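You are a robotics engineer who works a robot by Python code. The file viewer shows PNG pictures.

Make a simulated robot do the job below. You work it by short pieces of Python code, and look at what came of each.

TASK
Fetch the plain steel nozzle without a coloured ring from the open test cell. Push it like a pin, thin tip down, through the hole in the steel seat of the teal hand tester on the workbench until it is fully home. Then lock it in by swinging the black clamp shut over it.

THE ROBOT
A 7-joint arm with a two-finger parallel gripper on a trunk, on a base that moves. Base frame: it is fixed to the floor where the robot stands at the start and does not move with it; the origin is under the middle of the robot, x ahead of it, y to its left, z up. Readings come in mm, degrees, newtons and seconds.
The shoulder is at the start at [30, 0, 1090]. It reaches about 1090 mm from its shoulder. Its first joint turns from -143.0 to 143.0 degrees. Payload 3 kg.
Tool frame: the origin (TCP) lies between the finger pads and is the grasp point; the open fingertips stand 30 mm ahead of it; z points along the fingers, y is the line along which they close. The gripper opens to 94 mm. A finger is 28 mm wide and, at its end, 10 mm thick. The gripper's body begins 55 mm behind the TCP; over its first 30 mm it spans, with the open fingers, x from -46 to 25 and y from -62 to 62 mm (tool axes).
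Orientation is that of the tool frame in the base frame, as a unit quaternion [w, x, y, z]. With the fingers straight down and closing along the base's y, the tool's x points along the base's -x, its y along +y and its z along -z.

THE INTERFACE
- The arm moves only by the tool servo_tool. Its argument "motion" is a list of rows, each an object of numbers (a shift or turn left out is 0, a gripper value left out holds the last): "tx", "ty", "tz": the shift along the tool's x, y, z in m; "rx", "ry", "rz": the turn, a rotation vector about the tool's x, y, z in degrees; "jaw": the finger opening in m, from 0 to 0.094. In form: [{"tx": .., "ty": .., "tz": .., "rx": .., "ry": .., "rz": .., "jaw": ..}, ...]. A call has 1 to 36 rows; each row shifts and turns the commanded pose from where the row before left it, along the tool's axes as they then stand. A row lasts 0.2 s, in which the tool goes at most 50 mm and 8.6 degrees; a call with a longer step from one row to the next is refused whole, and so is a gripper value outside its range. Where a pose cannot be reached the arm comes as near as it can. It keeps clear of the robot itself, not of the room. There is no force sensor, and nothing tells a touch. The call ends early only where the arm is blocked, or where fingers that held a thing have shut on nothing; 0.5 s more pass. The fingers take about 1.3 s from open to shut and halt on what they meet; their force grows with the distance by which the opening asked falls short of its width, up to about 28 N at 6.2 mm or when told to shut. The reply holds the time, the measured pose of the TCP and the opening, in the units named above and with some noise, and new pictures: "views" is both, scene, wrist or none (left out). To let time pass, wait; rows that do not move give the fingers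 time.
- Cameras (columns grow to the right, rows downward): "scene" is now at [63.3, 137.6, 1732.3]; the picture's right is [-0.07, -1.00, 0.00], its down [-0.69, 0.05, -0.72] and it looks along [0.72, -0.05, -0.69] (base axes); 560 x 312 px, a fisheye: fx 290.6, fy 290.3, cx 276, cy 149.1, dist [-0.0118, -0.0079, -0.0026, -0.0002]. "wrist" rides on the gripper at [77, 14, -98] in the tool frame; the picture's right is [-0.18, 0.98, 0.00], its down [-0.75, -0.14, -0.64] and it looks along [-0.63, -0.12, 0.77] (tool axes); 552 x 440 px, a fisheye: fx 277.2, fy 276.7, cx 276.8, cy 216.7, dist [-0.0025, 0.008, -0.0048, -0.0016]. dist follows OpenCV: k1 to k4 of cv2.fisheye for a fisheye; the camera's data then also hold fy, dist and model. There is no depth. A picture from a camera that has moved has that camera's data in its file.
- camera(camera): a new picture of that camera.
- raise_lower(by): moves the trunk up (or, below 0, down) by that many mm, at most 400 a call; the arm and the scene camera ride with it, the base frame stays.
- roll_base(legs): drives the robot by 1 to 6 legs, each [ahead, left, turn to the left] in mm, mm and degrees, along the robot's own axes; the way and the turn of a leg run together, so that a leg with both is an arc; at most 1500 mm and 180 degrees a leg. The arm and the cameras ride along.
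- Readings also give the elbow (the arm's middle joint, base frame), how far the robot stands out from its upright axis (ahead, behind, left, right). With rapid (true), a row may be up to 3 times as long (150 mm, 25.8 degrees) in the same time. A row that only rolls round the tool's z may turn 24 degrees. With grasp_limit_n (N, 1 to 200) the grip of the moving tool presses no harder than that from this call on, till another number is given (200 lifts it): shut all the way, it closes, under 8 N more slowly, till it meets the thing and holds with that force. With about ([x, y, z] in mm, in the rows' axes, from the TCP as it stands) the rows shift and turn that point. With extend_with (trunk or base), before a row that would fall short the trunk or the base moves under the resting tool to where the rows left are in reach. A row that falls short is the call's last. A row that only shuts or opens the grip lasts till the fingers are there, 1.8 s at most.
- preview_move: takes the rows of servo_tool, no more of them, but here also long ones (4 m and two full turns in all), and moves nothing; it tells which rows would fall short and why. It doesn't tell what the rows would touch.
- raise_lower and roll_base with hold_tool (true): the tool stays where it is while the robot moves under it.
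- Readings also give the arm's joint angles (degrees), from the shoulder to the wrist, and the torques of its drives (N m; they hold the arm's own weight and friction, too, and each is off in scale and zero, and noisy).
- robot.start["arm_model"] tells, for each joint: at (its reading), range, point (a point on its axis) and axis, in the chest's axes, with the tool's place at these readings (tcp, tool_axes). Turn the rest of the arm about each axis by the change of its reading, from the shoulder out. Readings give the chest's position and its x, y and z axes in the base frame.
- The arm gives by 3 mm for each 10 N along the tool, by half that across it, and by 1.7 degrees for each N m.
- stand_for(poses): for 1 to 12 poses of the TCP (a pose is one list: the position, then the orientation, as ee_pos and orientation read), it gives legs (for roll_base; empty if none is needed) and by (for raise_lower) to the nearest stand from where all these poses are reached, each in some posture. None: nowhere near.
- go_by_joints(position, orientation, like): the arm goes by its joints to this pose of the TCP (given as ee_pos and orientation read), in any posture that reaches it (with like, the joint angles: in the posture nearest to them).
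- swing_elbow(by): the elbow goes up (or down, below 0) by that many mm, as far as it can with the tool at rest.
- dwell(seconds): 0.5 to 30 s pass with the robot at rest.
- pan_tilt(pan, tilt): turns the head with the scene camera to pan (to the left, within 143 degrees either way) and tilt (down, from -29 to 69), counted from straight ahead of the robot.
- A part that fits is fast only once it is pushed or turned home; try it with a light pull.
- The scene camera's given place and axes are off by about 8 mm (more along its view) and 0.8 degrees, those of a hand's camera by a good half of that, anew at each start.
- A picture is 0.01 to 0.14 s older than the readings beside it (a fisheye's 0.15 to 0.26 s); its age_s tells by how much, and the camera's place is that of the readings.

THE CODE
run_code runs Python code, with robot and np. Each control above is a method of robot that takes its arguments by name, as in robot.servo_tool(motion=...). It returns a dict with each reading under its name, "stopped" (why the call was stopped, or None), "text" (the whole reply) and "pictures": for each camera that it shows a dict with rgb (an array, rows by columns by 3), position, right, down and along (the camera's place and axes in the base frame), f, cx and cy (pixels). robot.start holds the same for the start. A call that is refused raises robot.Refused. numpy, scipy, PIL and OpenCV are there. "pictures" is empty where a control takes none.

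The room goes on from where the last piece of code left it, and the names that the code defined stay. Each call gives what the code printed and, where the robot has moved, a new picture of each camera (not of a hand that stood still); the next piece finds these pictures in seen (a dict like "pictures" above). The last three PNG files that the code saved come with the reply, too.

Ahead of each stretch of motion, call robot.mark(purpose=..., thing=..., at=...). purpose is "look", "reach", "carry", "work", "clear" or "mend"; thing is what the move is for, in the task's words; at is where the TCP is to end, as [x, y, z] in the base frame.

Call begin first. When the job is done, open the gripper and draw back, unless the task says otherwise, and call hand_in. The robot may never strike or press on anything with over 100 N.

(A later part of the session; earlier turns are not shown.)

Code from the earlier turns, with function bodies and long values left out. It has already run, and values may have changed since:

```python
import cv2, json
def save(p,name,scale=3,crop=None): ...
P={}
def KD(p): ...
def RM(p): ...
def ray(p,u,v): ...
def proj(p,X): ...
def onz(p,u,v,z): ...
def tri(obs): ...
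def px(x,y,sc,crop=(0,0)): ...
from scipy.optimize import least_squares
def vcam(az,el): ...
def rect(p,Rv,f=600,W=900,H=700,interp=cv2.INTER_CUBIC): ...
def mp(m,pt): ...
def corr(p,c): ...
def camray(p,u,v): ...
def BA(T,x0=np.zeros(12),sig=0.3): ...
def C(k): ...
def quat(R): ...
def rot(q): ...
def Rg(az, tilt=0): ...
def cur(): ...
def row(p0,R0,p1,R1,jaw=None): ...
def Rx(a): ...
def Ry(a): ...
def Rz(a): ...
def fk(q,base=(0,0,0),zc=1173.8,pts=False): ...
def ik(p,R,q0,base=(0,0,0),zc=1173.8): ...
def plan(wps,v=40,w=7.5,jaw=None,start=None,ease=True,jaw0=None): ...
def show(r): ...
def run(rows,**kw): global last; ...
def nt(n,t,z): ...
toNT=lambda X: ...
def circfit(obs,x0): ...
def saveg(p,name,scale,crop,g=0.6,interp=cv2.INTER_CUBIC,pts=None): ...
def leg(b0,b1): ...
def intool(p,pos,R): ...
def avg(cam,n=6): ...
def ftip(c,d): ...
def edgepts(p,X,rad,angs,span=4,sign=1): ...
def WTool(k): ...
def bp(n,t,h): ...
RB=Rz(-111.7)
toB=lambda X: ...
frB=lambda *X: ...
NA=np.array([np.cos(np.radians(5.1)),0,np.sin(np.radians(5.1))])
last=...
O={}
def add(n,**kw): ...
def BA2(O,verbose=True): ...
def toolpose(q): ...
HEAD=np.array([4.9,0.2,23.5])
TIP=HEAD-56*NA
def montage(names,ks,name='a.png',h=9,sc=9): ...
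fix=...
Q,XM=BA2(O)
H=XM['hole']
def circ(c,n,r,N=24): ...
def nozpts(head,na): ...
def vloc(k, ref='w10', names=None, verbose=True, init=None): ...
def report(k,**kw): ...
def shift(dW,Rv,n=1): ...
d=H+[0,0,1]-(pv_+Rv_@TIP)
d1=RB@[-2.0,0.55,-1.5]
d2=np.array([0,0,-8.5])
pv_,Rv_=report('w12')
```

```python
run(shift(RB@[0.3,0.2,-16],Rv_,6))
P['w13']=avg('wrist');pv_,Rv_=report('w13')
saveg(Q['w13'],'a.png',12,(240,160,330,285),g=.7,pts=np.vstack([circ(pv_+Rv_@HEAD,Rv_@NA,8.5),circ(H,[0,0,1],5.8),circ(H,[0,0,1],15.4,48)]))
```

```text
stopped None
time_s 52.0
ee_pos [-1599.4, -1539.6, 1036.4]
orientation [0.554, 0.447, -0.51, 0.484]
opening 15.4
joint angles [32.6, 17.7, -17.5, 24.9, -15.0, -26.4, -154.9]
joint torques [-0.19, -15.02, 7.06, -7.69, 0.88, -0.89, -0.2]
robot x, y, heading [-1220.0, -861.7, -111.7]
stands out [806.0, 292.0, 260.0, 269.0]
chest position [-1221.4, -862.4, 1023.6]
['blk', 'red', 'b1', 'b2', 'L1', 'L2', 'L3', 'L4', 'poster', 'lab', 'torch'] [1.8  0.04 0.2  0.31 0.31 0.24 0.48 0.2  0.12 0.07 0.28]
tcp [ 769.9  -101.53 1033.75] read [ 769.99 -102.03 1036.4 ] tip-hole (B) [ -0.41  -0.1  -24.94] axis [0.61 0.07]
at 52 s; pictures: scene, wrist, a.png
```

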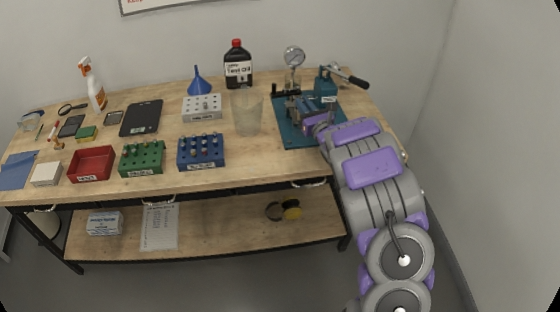

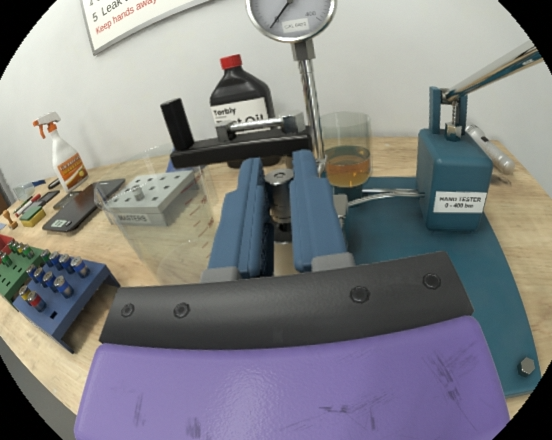

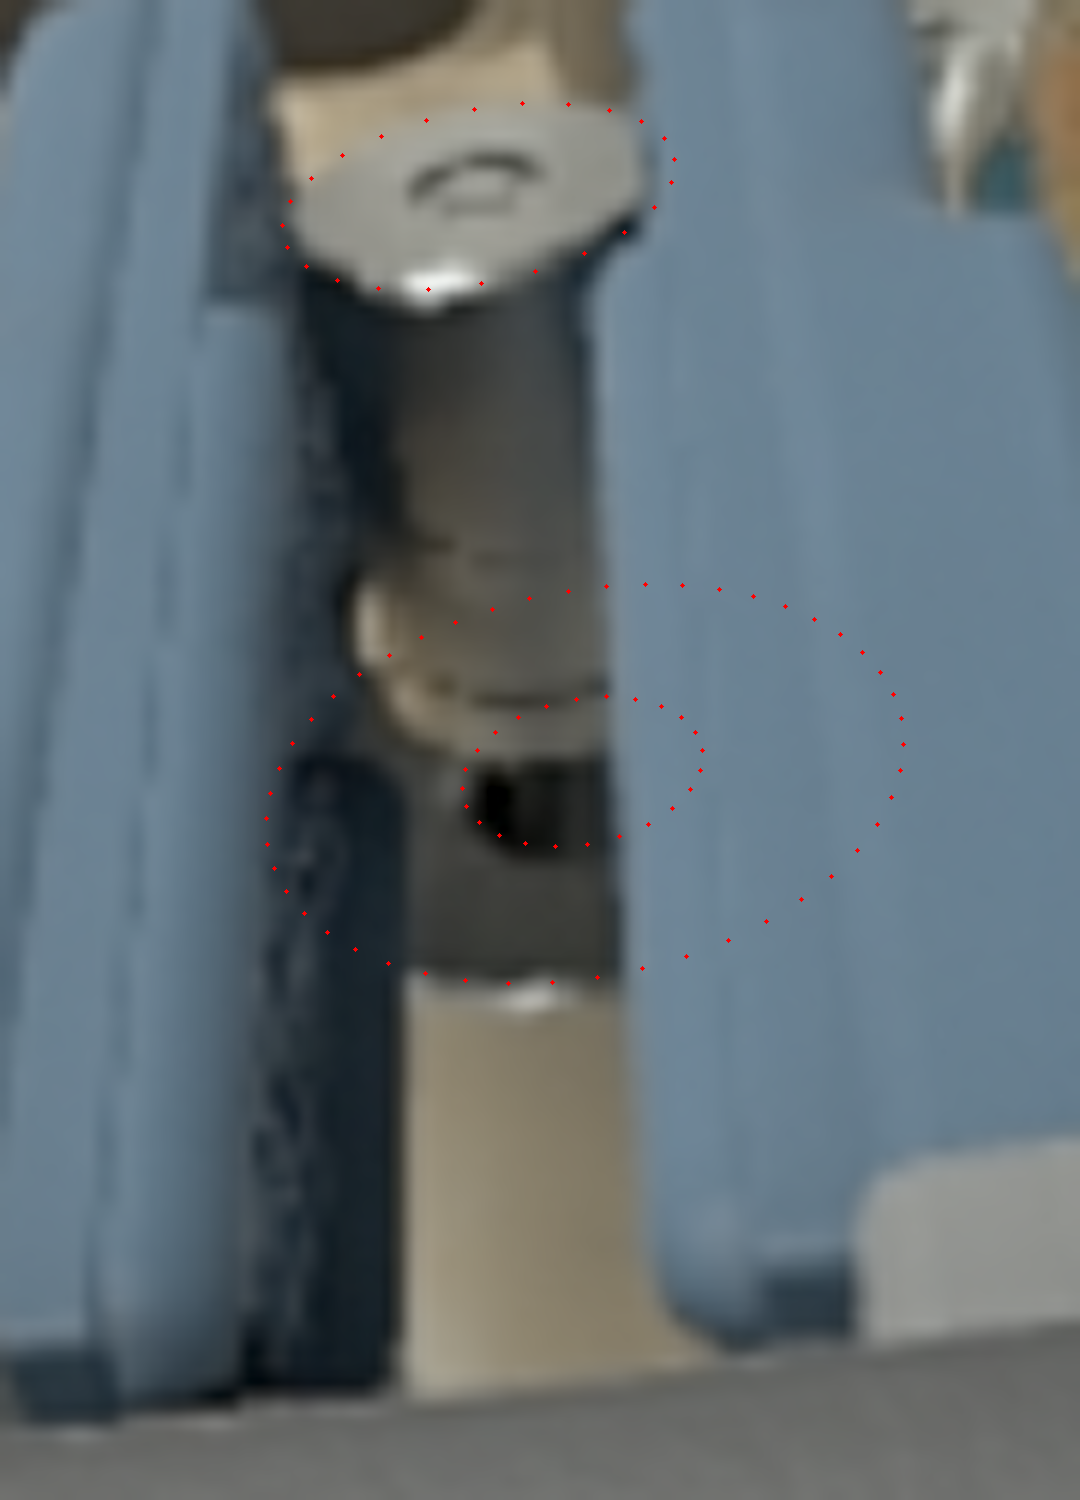

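```python
run(shift(RB@[0,0,-11.5],Rv_,6))
P['w14']=avg('wrist');pv_,Rv_=report('w14',ref='w12',names=['red','yel','b1','b2','L1','L2','L3','L4','poster','lab','torch','boltR','knob'])
saveg(Q['w14'],'a.png',12,(240,160,330,285),g=.7,pts=np.vstack([circ(pv_+Rv_@HEAD,Rv_@NA,8.5),circ(H,[0,0,1],8.5),circ(H,[0,0,1],15.4,48)]))
```

```text
stopped None
time_s 53.4
ee_pos [-1600.8, -1539.2, 1027.7]
orientation [0.556, 0.445, -0.507, 0.487]
opening 15.4
joint angles [32.9, 18.2, -17.7, 24.8, -14.5, -26.8, -155.8]
joint torques [-0.22, -6.81, 4.9, 3.49, 0.47, 2.71, -0.22]
robot x, y, heading [-1220.0, -861.8, -111.7]
stands out [806.0, 292.0, 260.0, 269.0]
chest position [-1221.2, -862.2, 1023.7]
['red', 'b1', 'b2', 'L1', 'L2', 'L3', 'L4', 'poster', 'lab', 'torch', 'boltR', 'knob'] [0.22 0.03 0.28 0.02 0.02 0.48 0.01 0.04 0.03 0.3  0.12 0.28]
tcp [ 770.36 -101.77 1026.68] read [ 770.14 -103.48 1027.7 ] tip-hole (B) [  0.23  -0.23 -31.92] axis [ 0.4  -0.02]
at 53 s; pictures: scene, wrist, a.png
```

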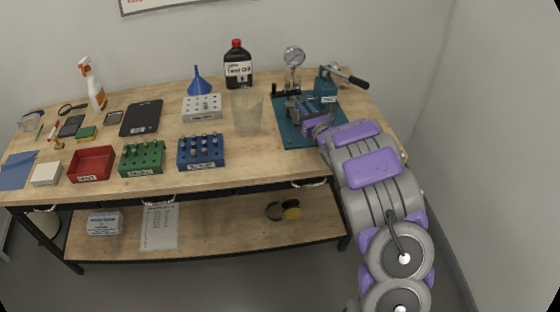

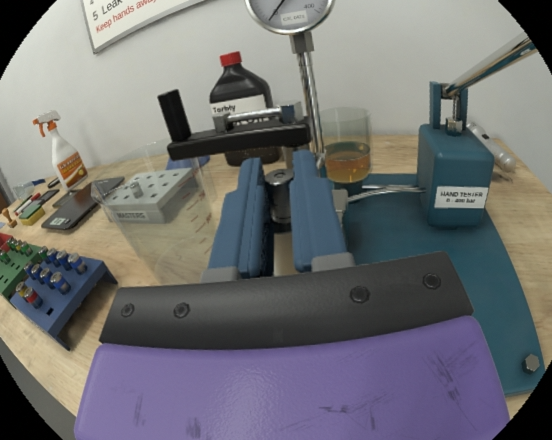

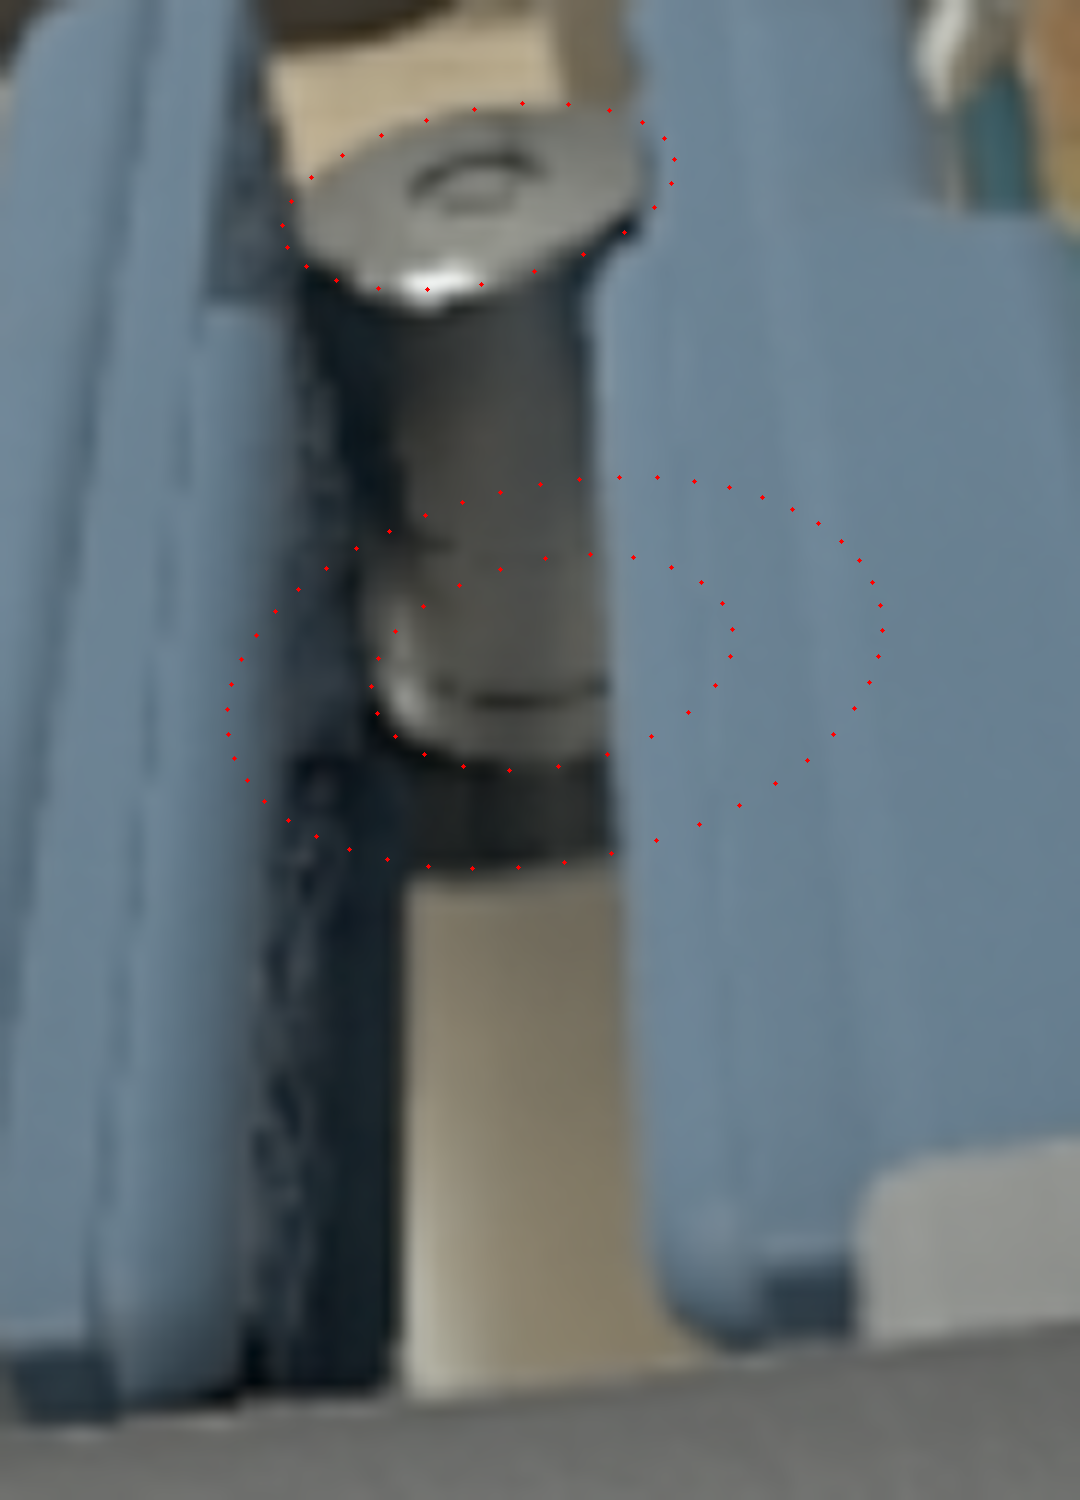

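```python
run(shift(RB@[0,0,-3.0],Rv_,2))
LM=['red','yel','b1','b2','L1','L2','L3','L4','poster','lab','torch','boltR','knob']
P['w15']=avg('wrist');pv_,Rv_=report('w15',ref='w12',names=LM)
saveg(Q['w15'],'a.png',12,(240,160,330,285),g=.6,pts=np.vstack([circ(pv_+Rv_@HEAD,Rv_@NA,8.5),circ(H,[0,0,1],8.5),circ(H,[0,0,1],15.4,48)]))
```

```text
stopped None
time_s 53.9
ee_pos [-1600.8, -1539.2, 1027.6]
orientation [0.557, 0.444, -0.505, 0.487]
opening 15.4
joint angles [33.0, 18.3, -17.7, 24.6, -14.4, -26.8, -156.0]
joint torques [-0.74, 4.67, 0.67, 12.55, -0.12, 6.13, -0.25]
robot x, y, heading [-1220.0, -861.8, -111.7]
stands out [806.0, 292.0, 260.0, 269.0]
chest position [-1219.9, -861.8, 1024.4]
['red', 'b1', 'b2', 'L1', 'L2', 'L3', 'L4', 'poster', 'lab', 'torch', 'boltR', 'knob'] [0.21 0.04 0.28 0.22 0.04 0.71 0.03 0.01 0.02 0.29 0.05 0.67]
tcp [ 769.79 -101.85 1026.42] read [ 770.14 -103.48 1027.6 ] tip-hole (B) [  0.12  -0.23 -31.96] axis [-0.13 -0.12]
at 54 s; pictures: scene, wrist, a.png
```

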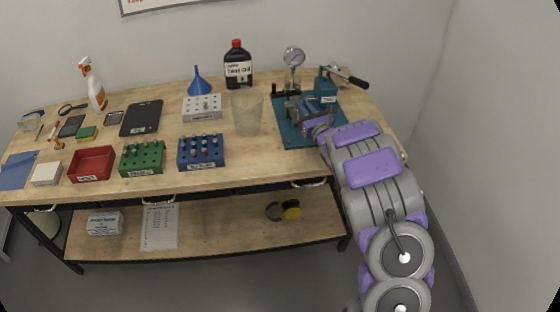

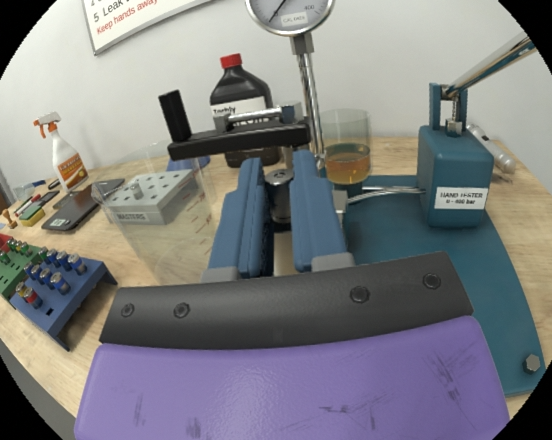

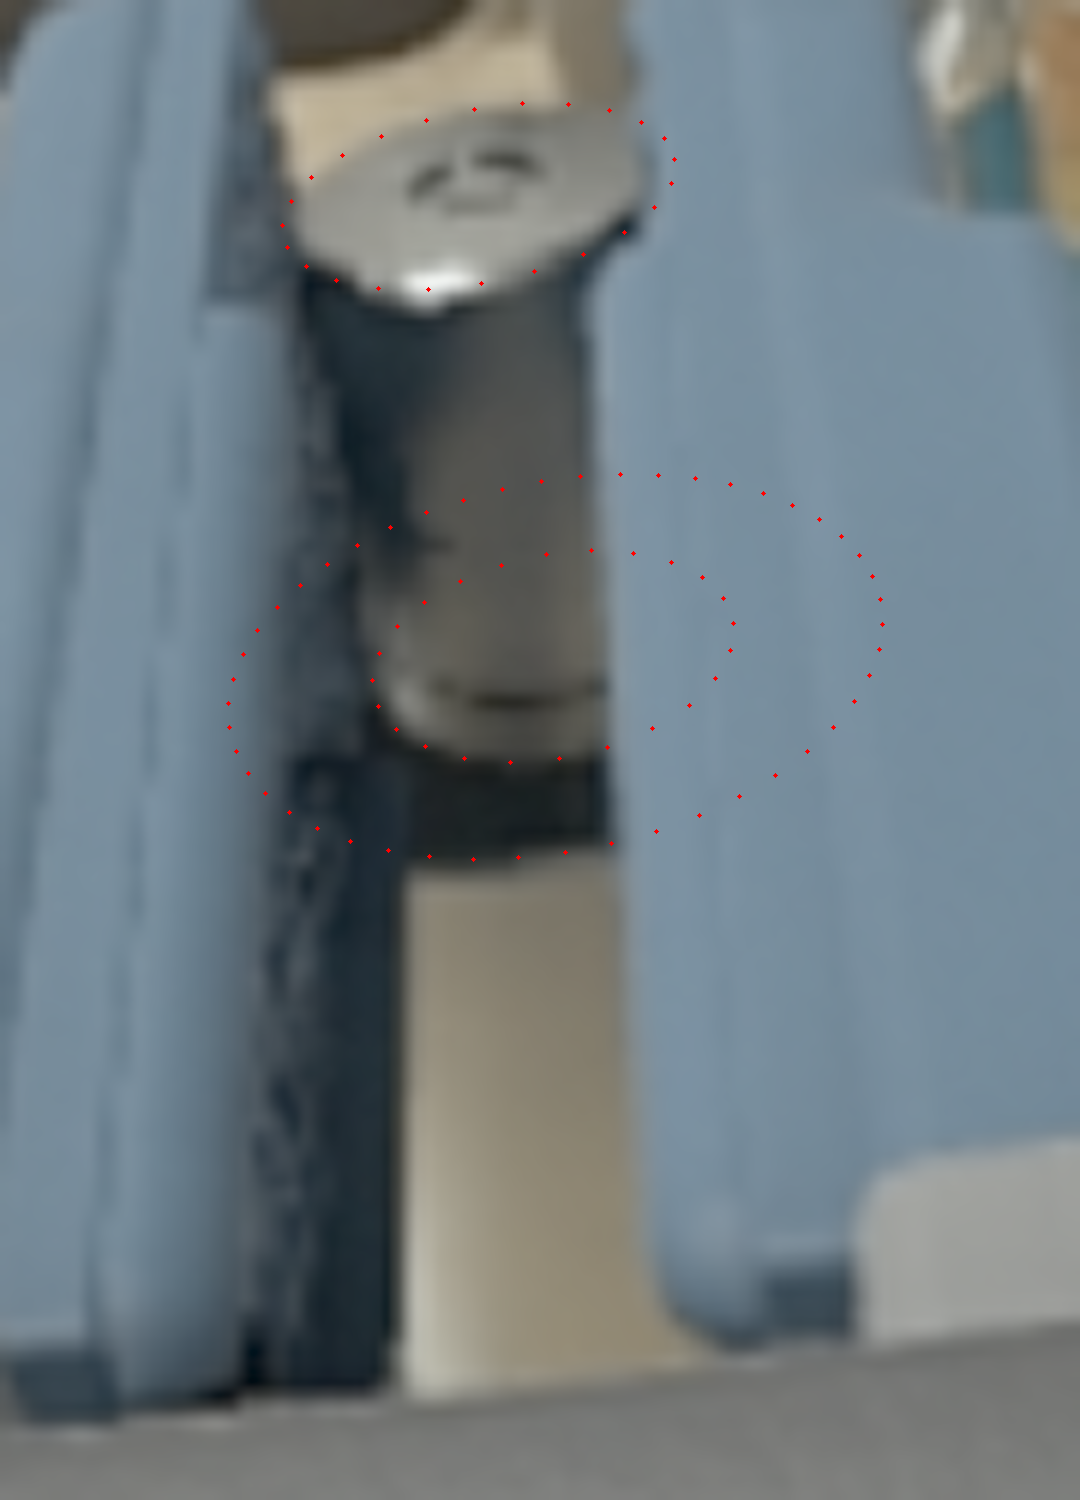

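```python
robot.mark(purpose="clear",thing="plain steel nozzle",at=last['ee_pos'])
rows=shift(RB@[0,0,5.0],Rv_,2)+[dict(jaw=0.033)]
run(rows)
P['w16']=avg('wrist');pv_,Rv_=report('w16',ref='w12',names=LM)
saveg(Q['w16'],'a.png',12,(240,160,330,285),g=.7)
```

```text
stopped None
time_s 54.8
ee_pos [-1599.7, -1539.5, 1027.0]
orientation [0.556, 0.444, -0.508, 0.486]
opening 33.1
joint angles [33.0, 18.2, -17.7, 24.8, -14.4, -26.8, -155.8]
joint torques [-2.24, -14.36, 5.2, -7.06, 0.73, -0.62, -0.13]
robot x, y, heading [-1220.0, -861.7, -111.7]
stands out [809.0, 292.0, 260.0, 269.0]
chest position [-1221.3, -862.7, 1025.4]
['red', 'b1', 'b2', 'L1', 'L2', 'L3', 'L4', 'poster', 'lab', 'torch', 'boltR', 'knob'] [0.16 0.16 0.47 0.   0.06 0.69 0.23 0.1  0.12 0.29 0.09 0.21]
tcp [ 770.63 -102.56 1025.4 ] read [ 770.01 -102.34 1027.  ] tip-hole (B) [  0.79  -0.83 -33.04] axis [ 0.06 -0.25]
at 55 s; pictures: scene, wrist, a.png
```

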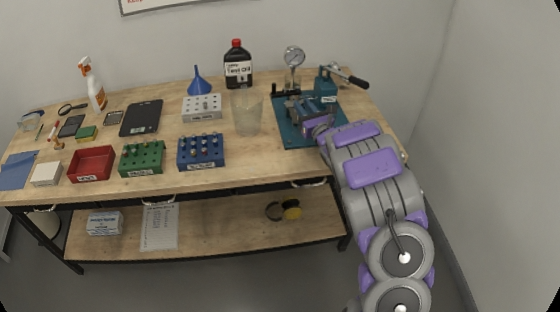

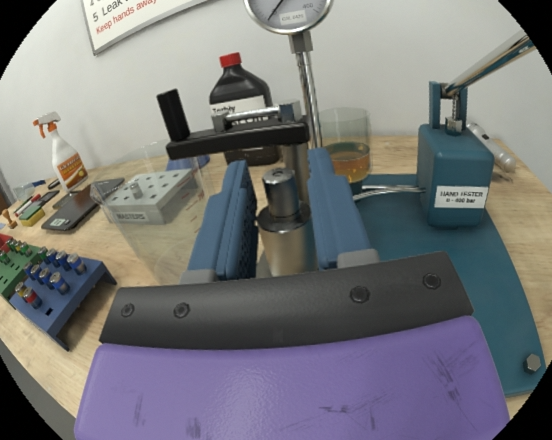

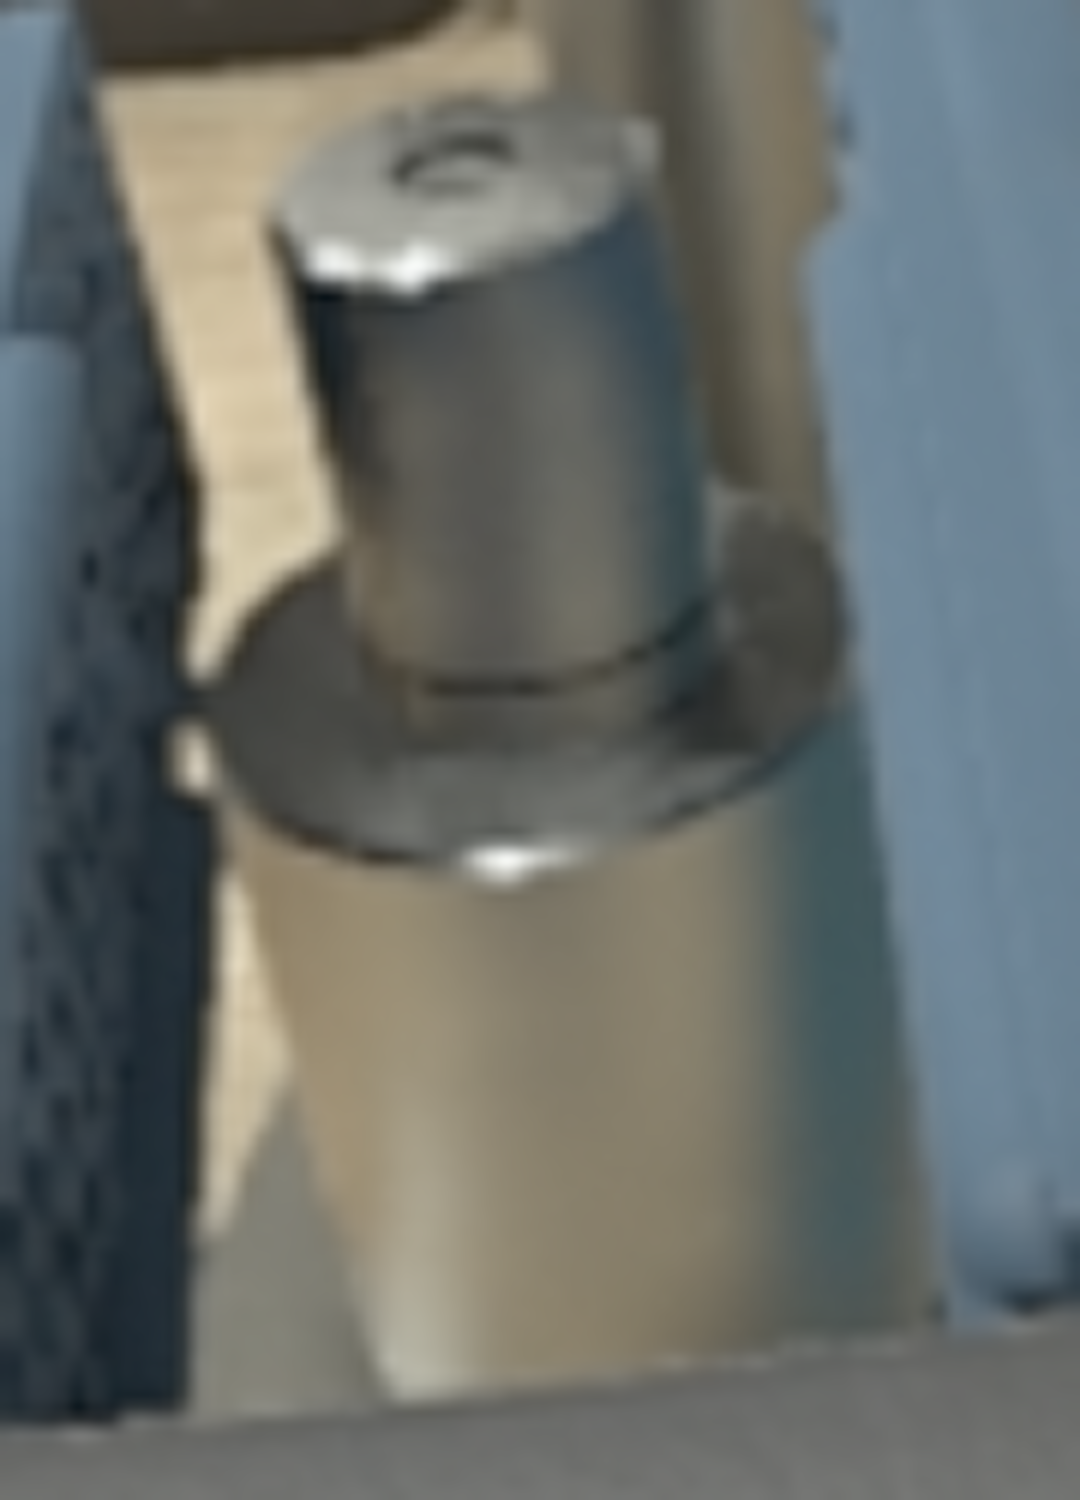

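```python
K=XM['knob'];PV=XM['pivot'];NUT=XM['nut']
u=(K-PV)*[1,1,0];rad=np.linalg.norm(u);u/=rad;v=np.cross([0,0,1],u);print(rad,np.degrees(np.arctan2(*(RB.T@u)[[1,0]])))
def barpts(u):
    v=np.cross([0,0,1],u);o=PV*[1,1,0];k=o+u*rad
    return np.vstack([circ(k+[0,0,K[2]],[0,0,1],7,12),circ(k+[0,0,1049],[0,0,1],7,12),circ(PV,[0,0,1],8,12),circ(o+u*47+[0,0,1059.5],[0,0,1],7,12),[o+u*a+v*b+[0,0,z] for a in (-12,40,89) for b in (-12,12) for z in (1037,1049)]])
saveg(Q['w16'],'a.png',8,(145,75,335,200),g=.55,pts=barpts(u))
saveg(Q['w8'],'b.png',10,(35,15,150,110),g=.6,pts=barpts(u))
```

```text
80.88481436615558 96.2247262182582
at 55 s; pictures: a.png, b.png
```

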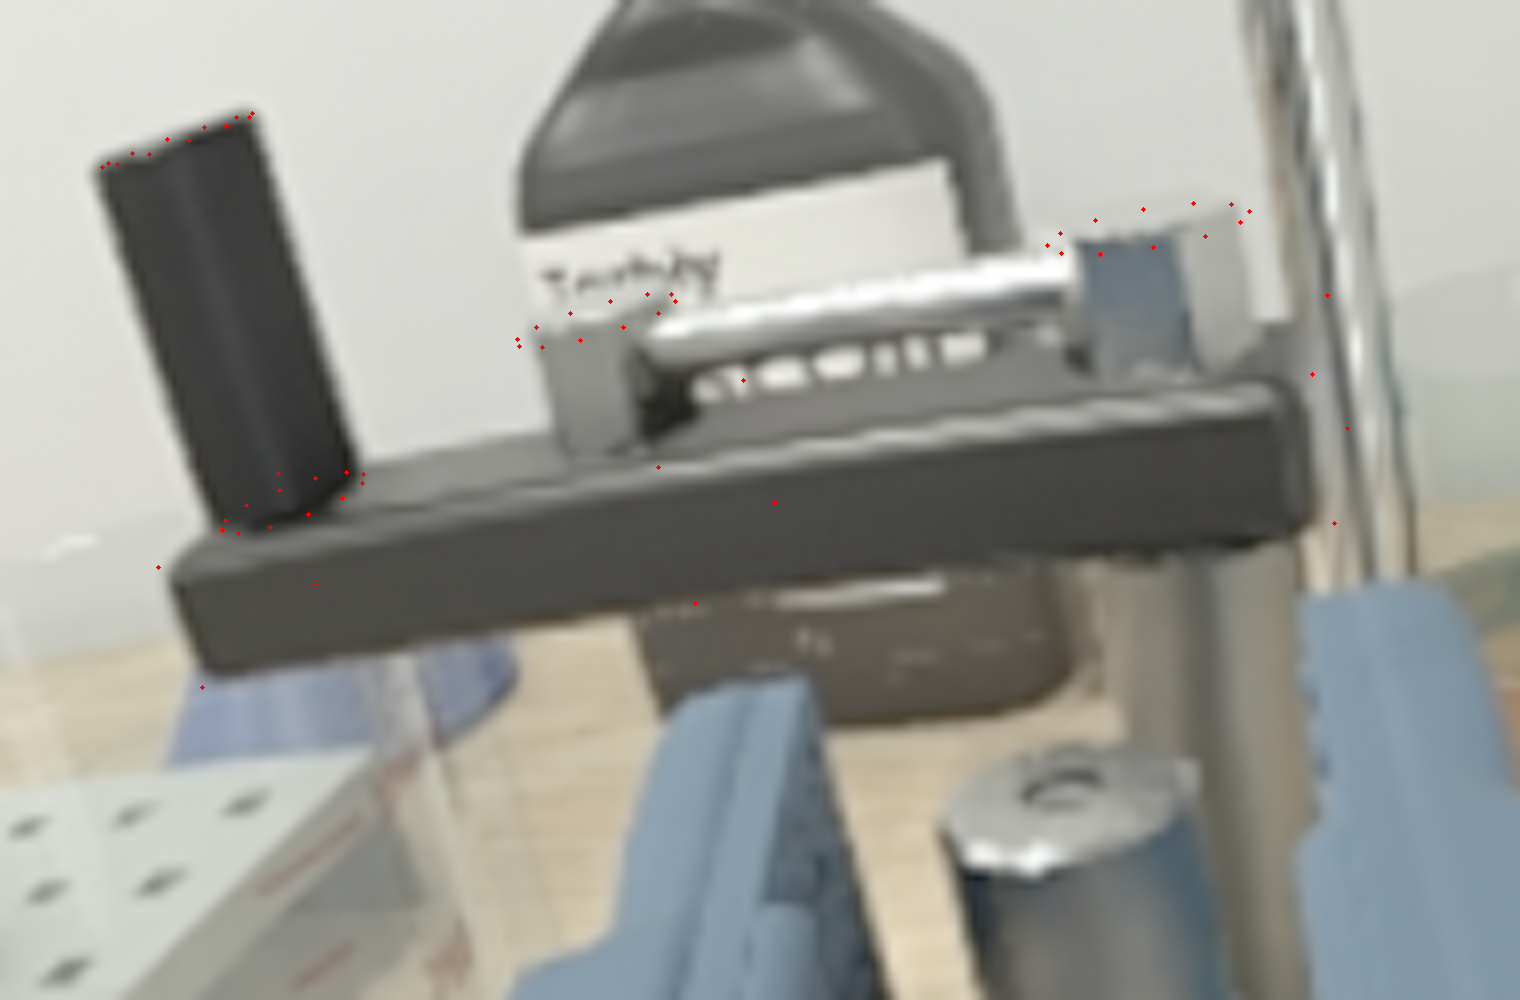

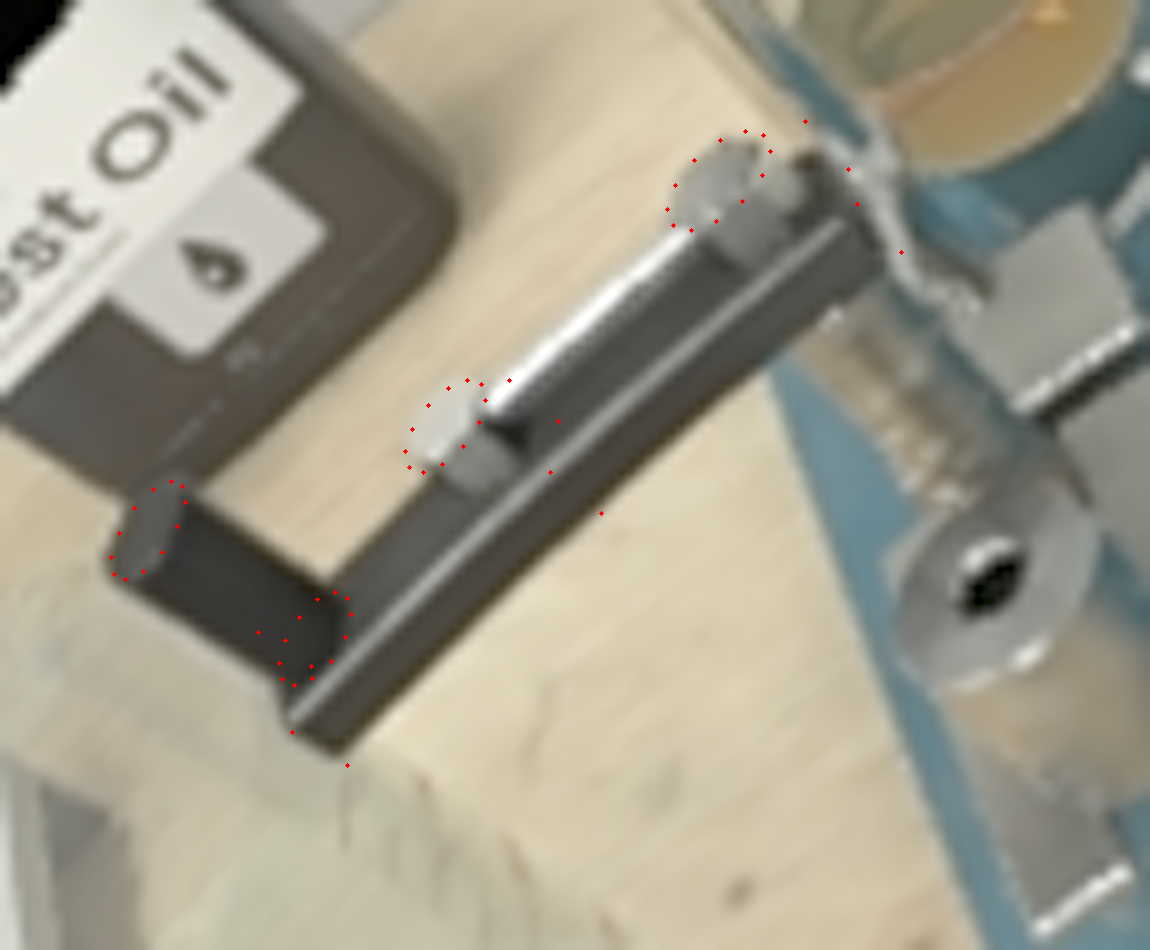

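```python
G=np.array([0,0,12.])
def gp(x,y,z,yaw,lean):
    R=RB@Rg(yaw,-lean);return frB(x,y,z)-R@G,R
kB=toB(K);pB_=toB(PV)
wps=[gp(778,-99,1062,13,89),gp(783,-45,1083,10,76),gp(797,-21,1083,9,72),gp(kB[0],kB[1],1079,9,72)]
rows,pp,RR=plan(wps,v=18,w=6)
arc=[gp(pB_[0]+rad*np.cos(a),pB_[1]+rad*np.sin(a),1079,9,72) for a in np.radians(np.linspace(96.2,181,7))[1:]]
ra=[row(*a,*b) for a,b in zip([wps[-1]]+arc,arc)]
pv=robot.preview_move(motion=rows+ra)['text'];print(len(rows),pv)
if 'every row' in pv:
    robot.mark(purpose="reach",thing="black clamp",at=wps[-1][0].tolist())
    run(rows);print(toB(wps[-1][0]))
    P['w17']=avg('wrist');pv_,Rv_=report('w17',ref='w10',names=['red','yel','b1','b2','L1','L2','L3','L4','poster','lab','torch','boltR','funnel','gauge'])
    print('knob in tool',Rv_.T@(K-pv_))
    saveg(Q['w17'],'a.png',5,(180,80,480,300),g=.6,pts=barpts(u))
```

```text
11 every row is in reach
stopped None
time_s 58.0
ee_pos [-1537.8, -1617.5, 1082.8]
orientation [-0.458, -0.507, 0.633, -0.364]
opening 33.1
joint angles [21.8, 14.8, -16.3, 20.4, -27.3, -9.7, -135.9]
joint torques [-1.12, -14.62, 6.54, -8.38, 0.57, -0.37, -0.14]
robot x, y, heading [-1220.0, -861.8, -111.7]
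stands out [859.0, 292.0, 260.0, 269.0]
chest position [-1220.5, -862.7, 1025.2]
[ 820.62  -16.74 1082.71]
['L1', 'L2', 'L4', 'lab', 'funnel', 'gauge'] [1.08 0.14 2.79 0.9  0.08 0.01]
tcp [ 820.59  -17.06 1080.96] read [ 819.6   -15.99 1082.8 ] tip-hole (B) [29.87 79.   17.41] axis [22.74  3.65]
knob in tool [ 6.83 -0.31  9.83]
at 58 s; pictures: scene, wrist, a.png
```

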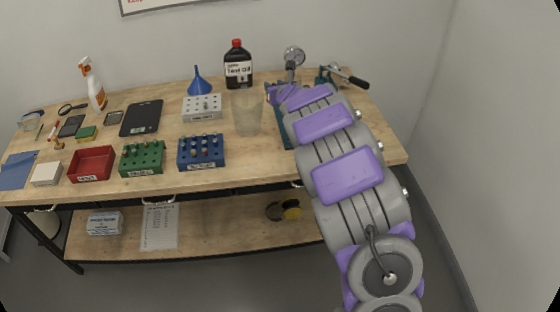

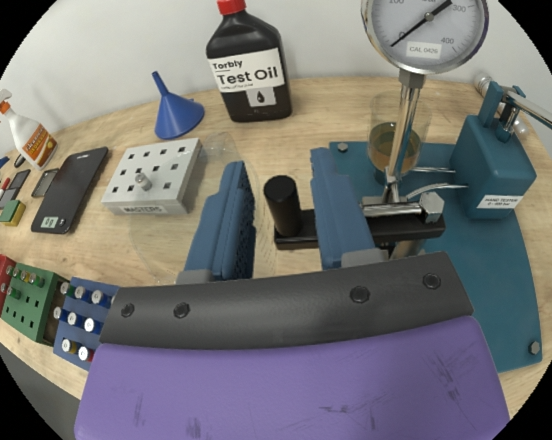

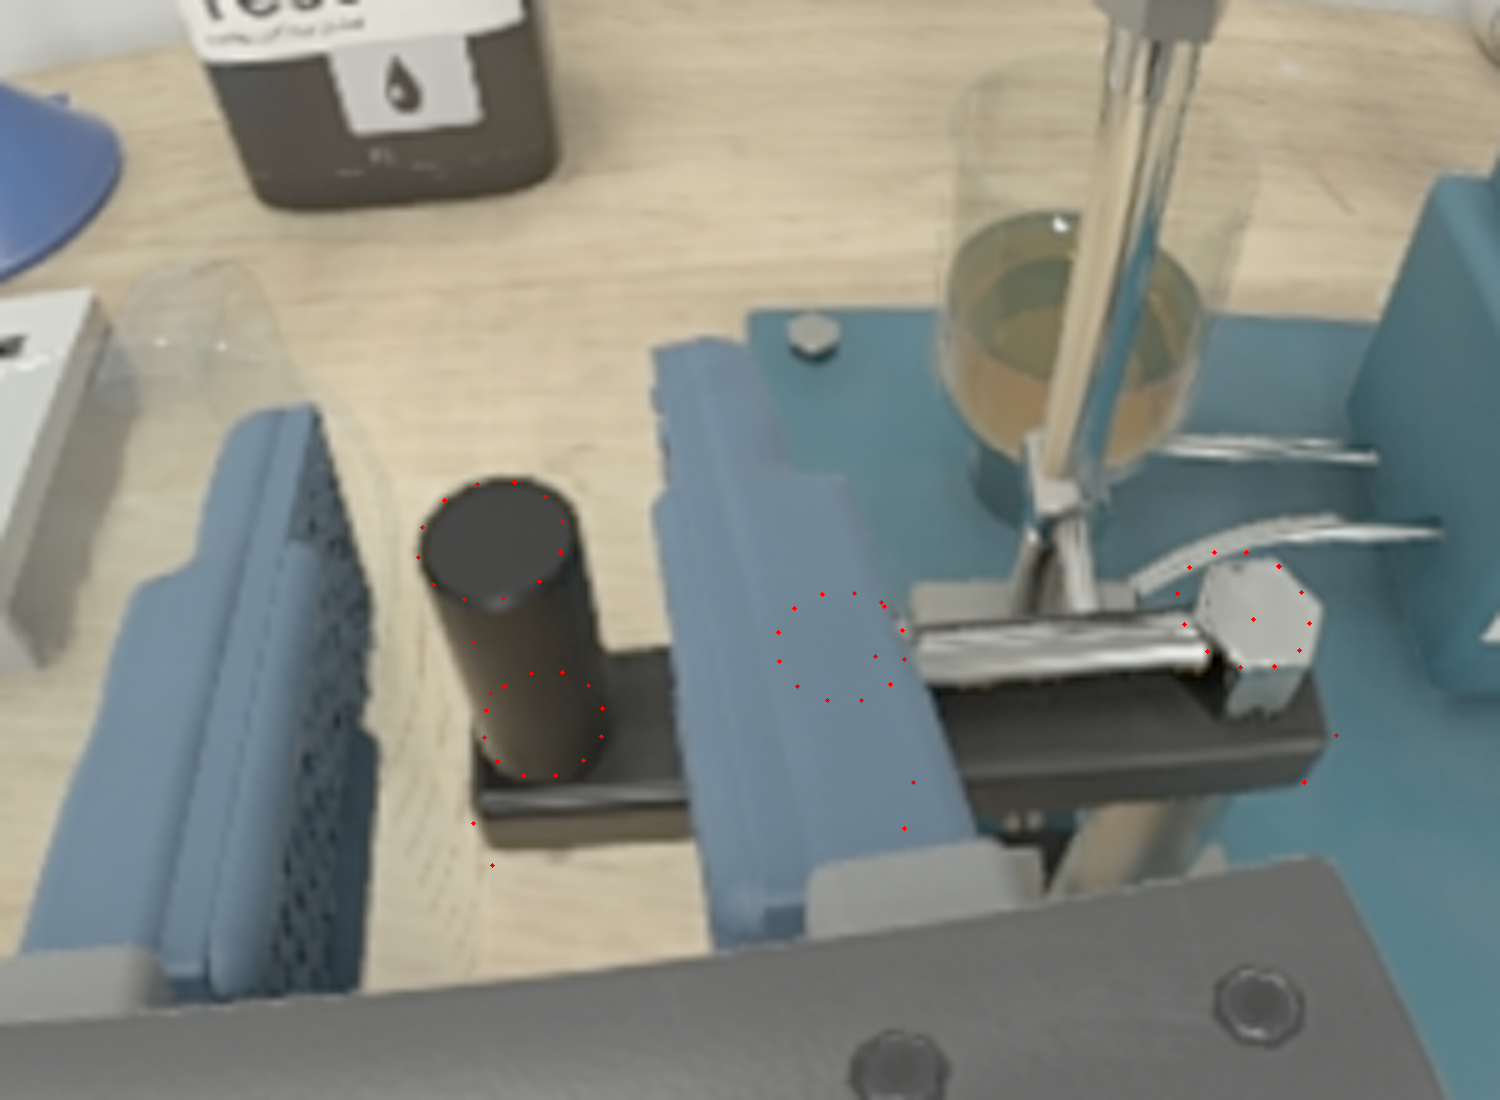

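```python
RC=RB@Rg(9,-72)
def arcrows(a0,a1,n):
    a=np.radians(np.linspace(a0,a1,n+1));ps=[frB(pB_[0]+rad*np.cos(t),pB_[1]+rad*np.sin(t),1079) for t in a]
    return [row(p,RC,q,RC) for p,q in zip(ps,ps[1:])]
robot.mark(purpose="work",thing="black clamp",at=arc[-1][0].tolist())
run([dict(jaw=0.0)]+arcrows(96.2,99,1)+arcrows(99,144,8),grasp_limit_n=12)
P['w18']=avg('wrist');LM2=['red','yel','b1','b2','L1','L2','L3','L4','poster','lab','torch','boltR','funnel','gauge','boltBL','pivot']
pv_,Rv_=report('w18',ref='w17',names=LM2)
ua=lambda a:RB@Rz(a)[:,0]
saveg(Q['w18'],'a.png',5,(180,80,480,300),g=.6,pts=barpts(ua(144)))
```

```text
stopped None
time_s 61.4
ee_pos [-1544.8, -1553.4, 1081.7]
orientation [-0.455, -0.509, 0.633, -0.365]
opening 15.5
joint angles [21.7, 12.0, -15.5, 25.0, -27.5, -13.7, -137.7]
joint torques [0.82, -14.38, 8.42, -9.2, 1.23, 0.34, -0.23]
robot x, y, heading [-1219.9, -861.7, -111.7]
stands out [799.0, 292.0, 260.0, 269.0]
chest position [-1218.9, -862.4, 1025.7]
['red', 'yel', 'L1', 'L2', 'L3', 'L4', 'lab', 'boltR', 'funnel', 'boltBL'] [0.06 0.19 0.78 0.45 1.45 1.33 0.19 0.12 0.24 0.28]
tcp [ 763.37  -44.91 1080.42] read [ 762.63  -46.2  1081.7 ] tip-hole (B) [-27.45  51.26  16.87] axis [22.8   3.72]
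at 61 s; pictures: scene, wrist, a.png
```

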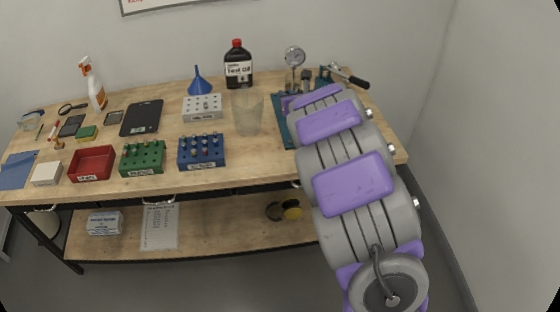

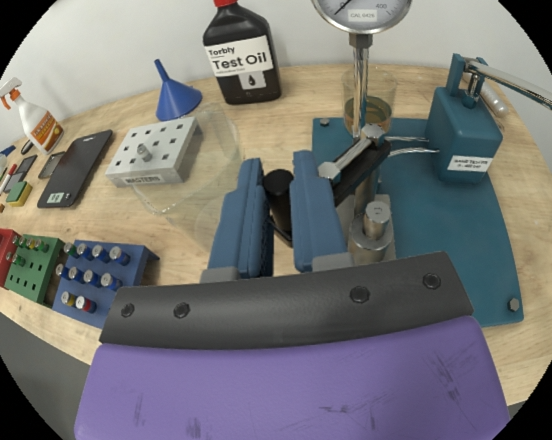

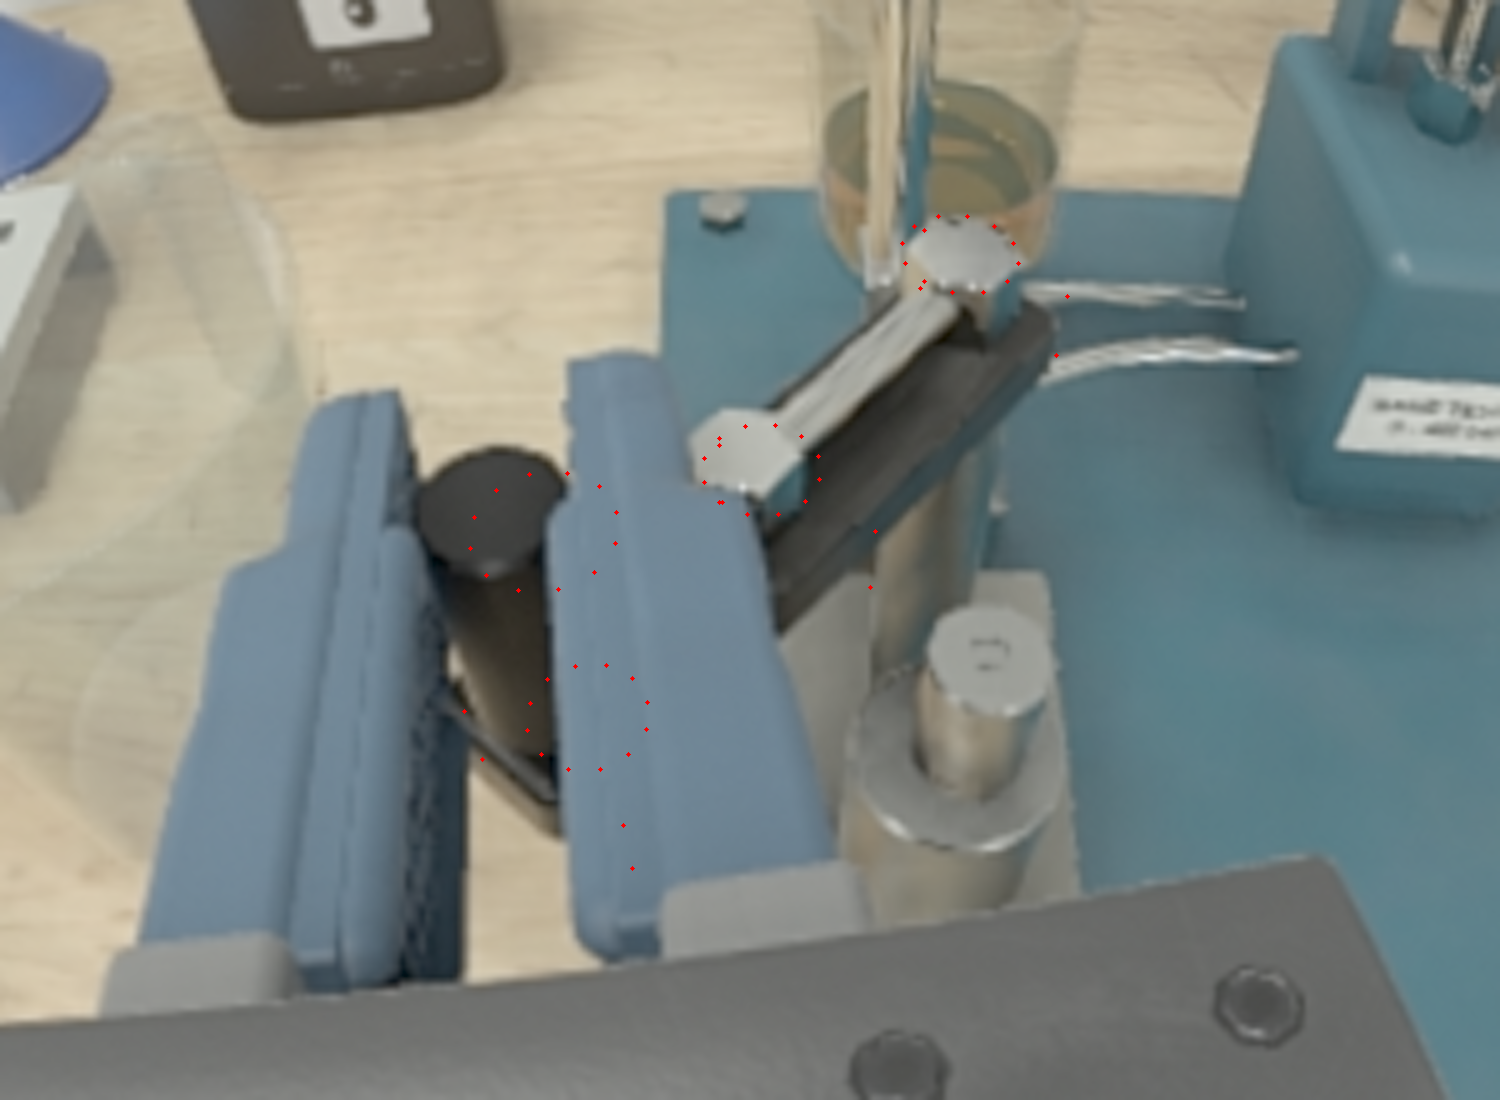

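```python
run(arcrows(144,176,6)+arcrows(176,181.5,2))
P['w19']=avg('wrist')
pv_,Rv_=report('w19',ref='w18',names=LM2[:-1])
saveg(Q['w19'],'a.png',7,(190,70,390,290),g=.6,pts=barpts(ua(180)))
```

```text
stopped None
time_s 63.4
ee_pos [-1586.4, -1519.2, 1082.7]
orientation [-0.455, -0.509, 0.633, -0.366]
opening 15.5
joint angles [27.1, 11.7, -14.8, 25.4, -34.2, -15.2, -136.1]
joint torques [1.12, -16.76, 9.57, -13.63, 1.41, -0.6, -0.16]
robot x, y, heading [-1220.0, -861.7, -111.7]
stands out [784.0, 292.0, 260.0, 269.0]
chest position [-1220.6, -862.2, 1024.0]
['red', 'yel', 'b1', 'b2', 'L1', 'L2', 'L3', 'L4', 'poster', 'lab', 'boltR', 'funnel'] [0.04 0.27 0.23 0.05 0.71 0.14 0.62 0.55 2.25 1.06 0.09 0.33]
tcp [ 747.71  -97.27 1081.45] read [ 746.23  -97.49 1082.7 ] tip-hole (B) [-43.35  -1.06  17.9 ] axis [23.03  3.7 ]
at 63 s; pictures: scene, wrist, a.png
```

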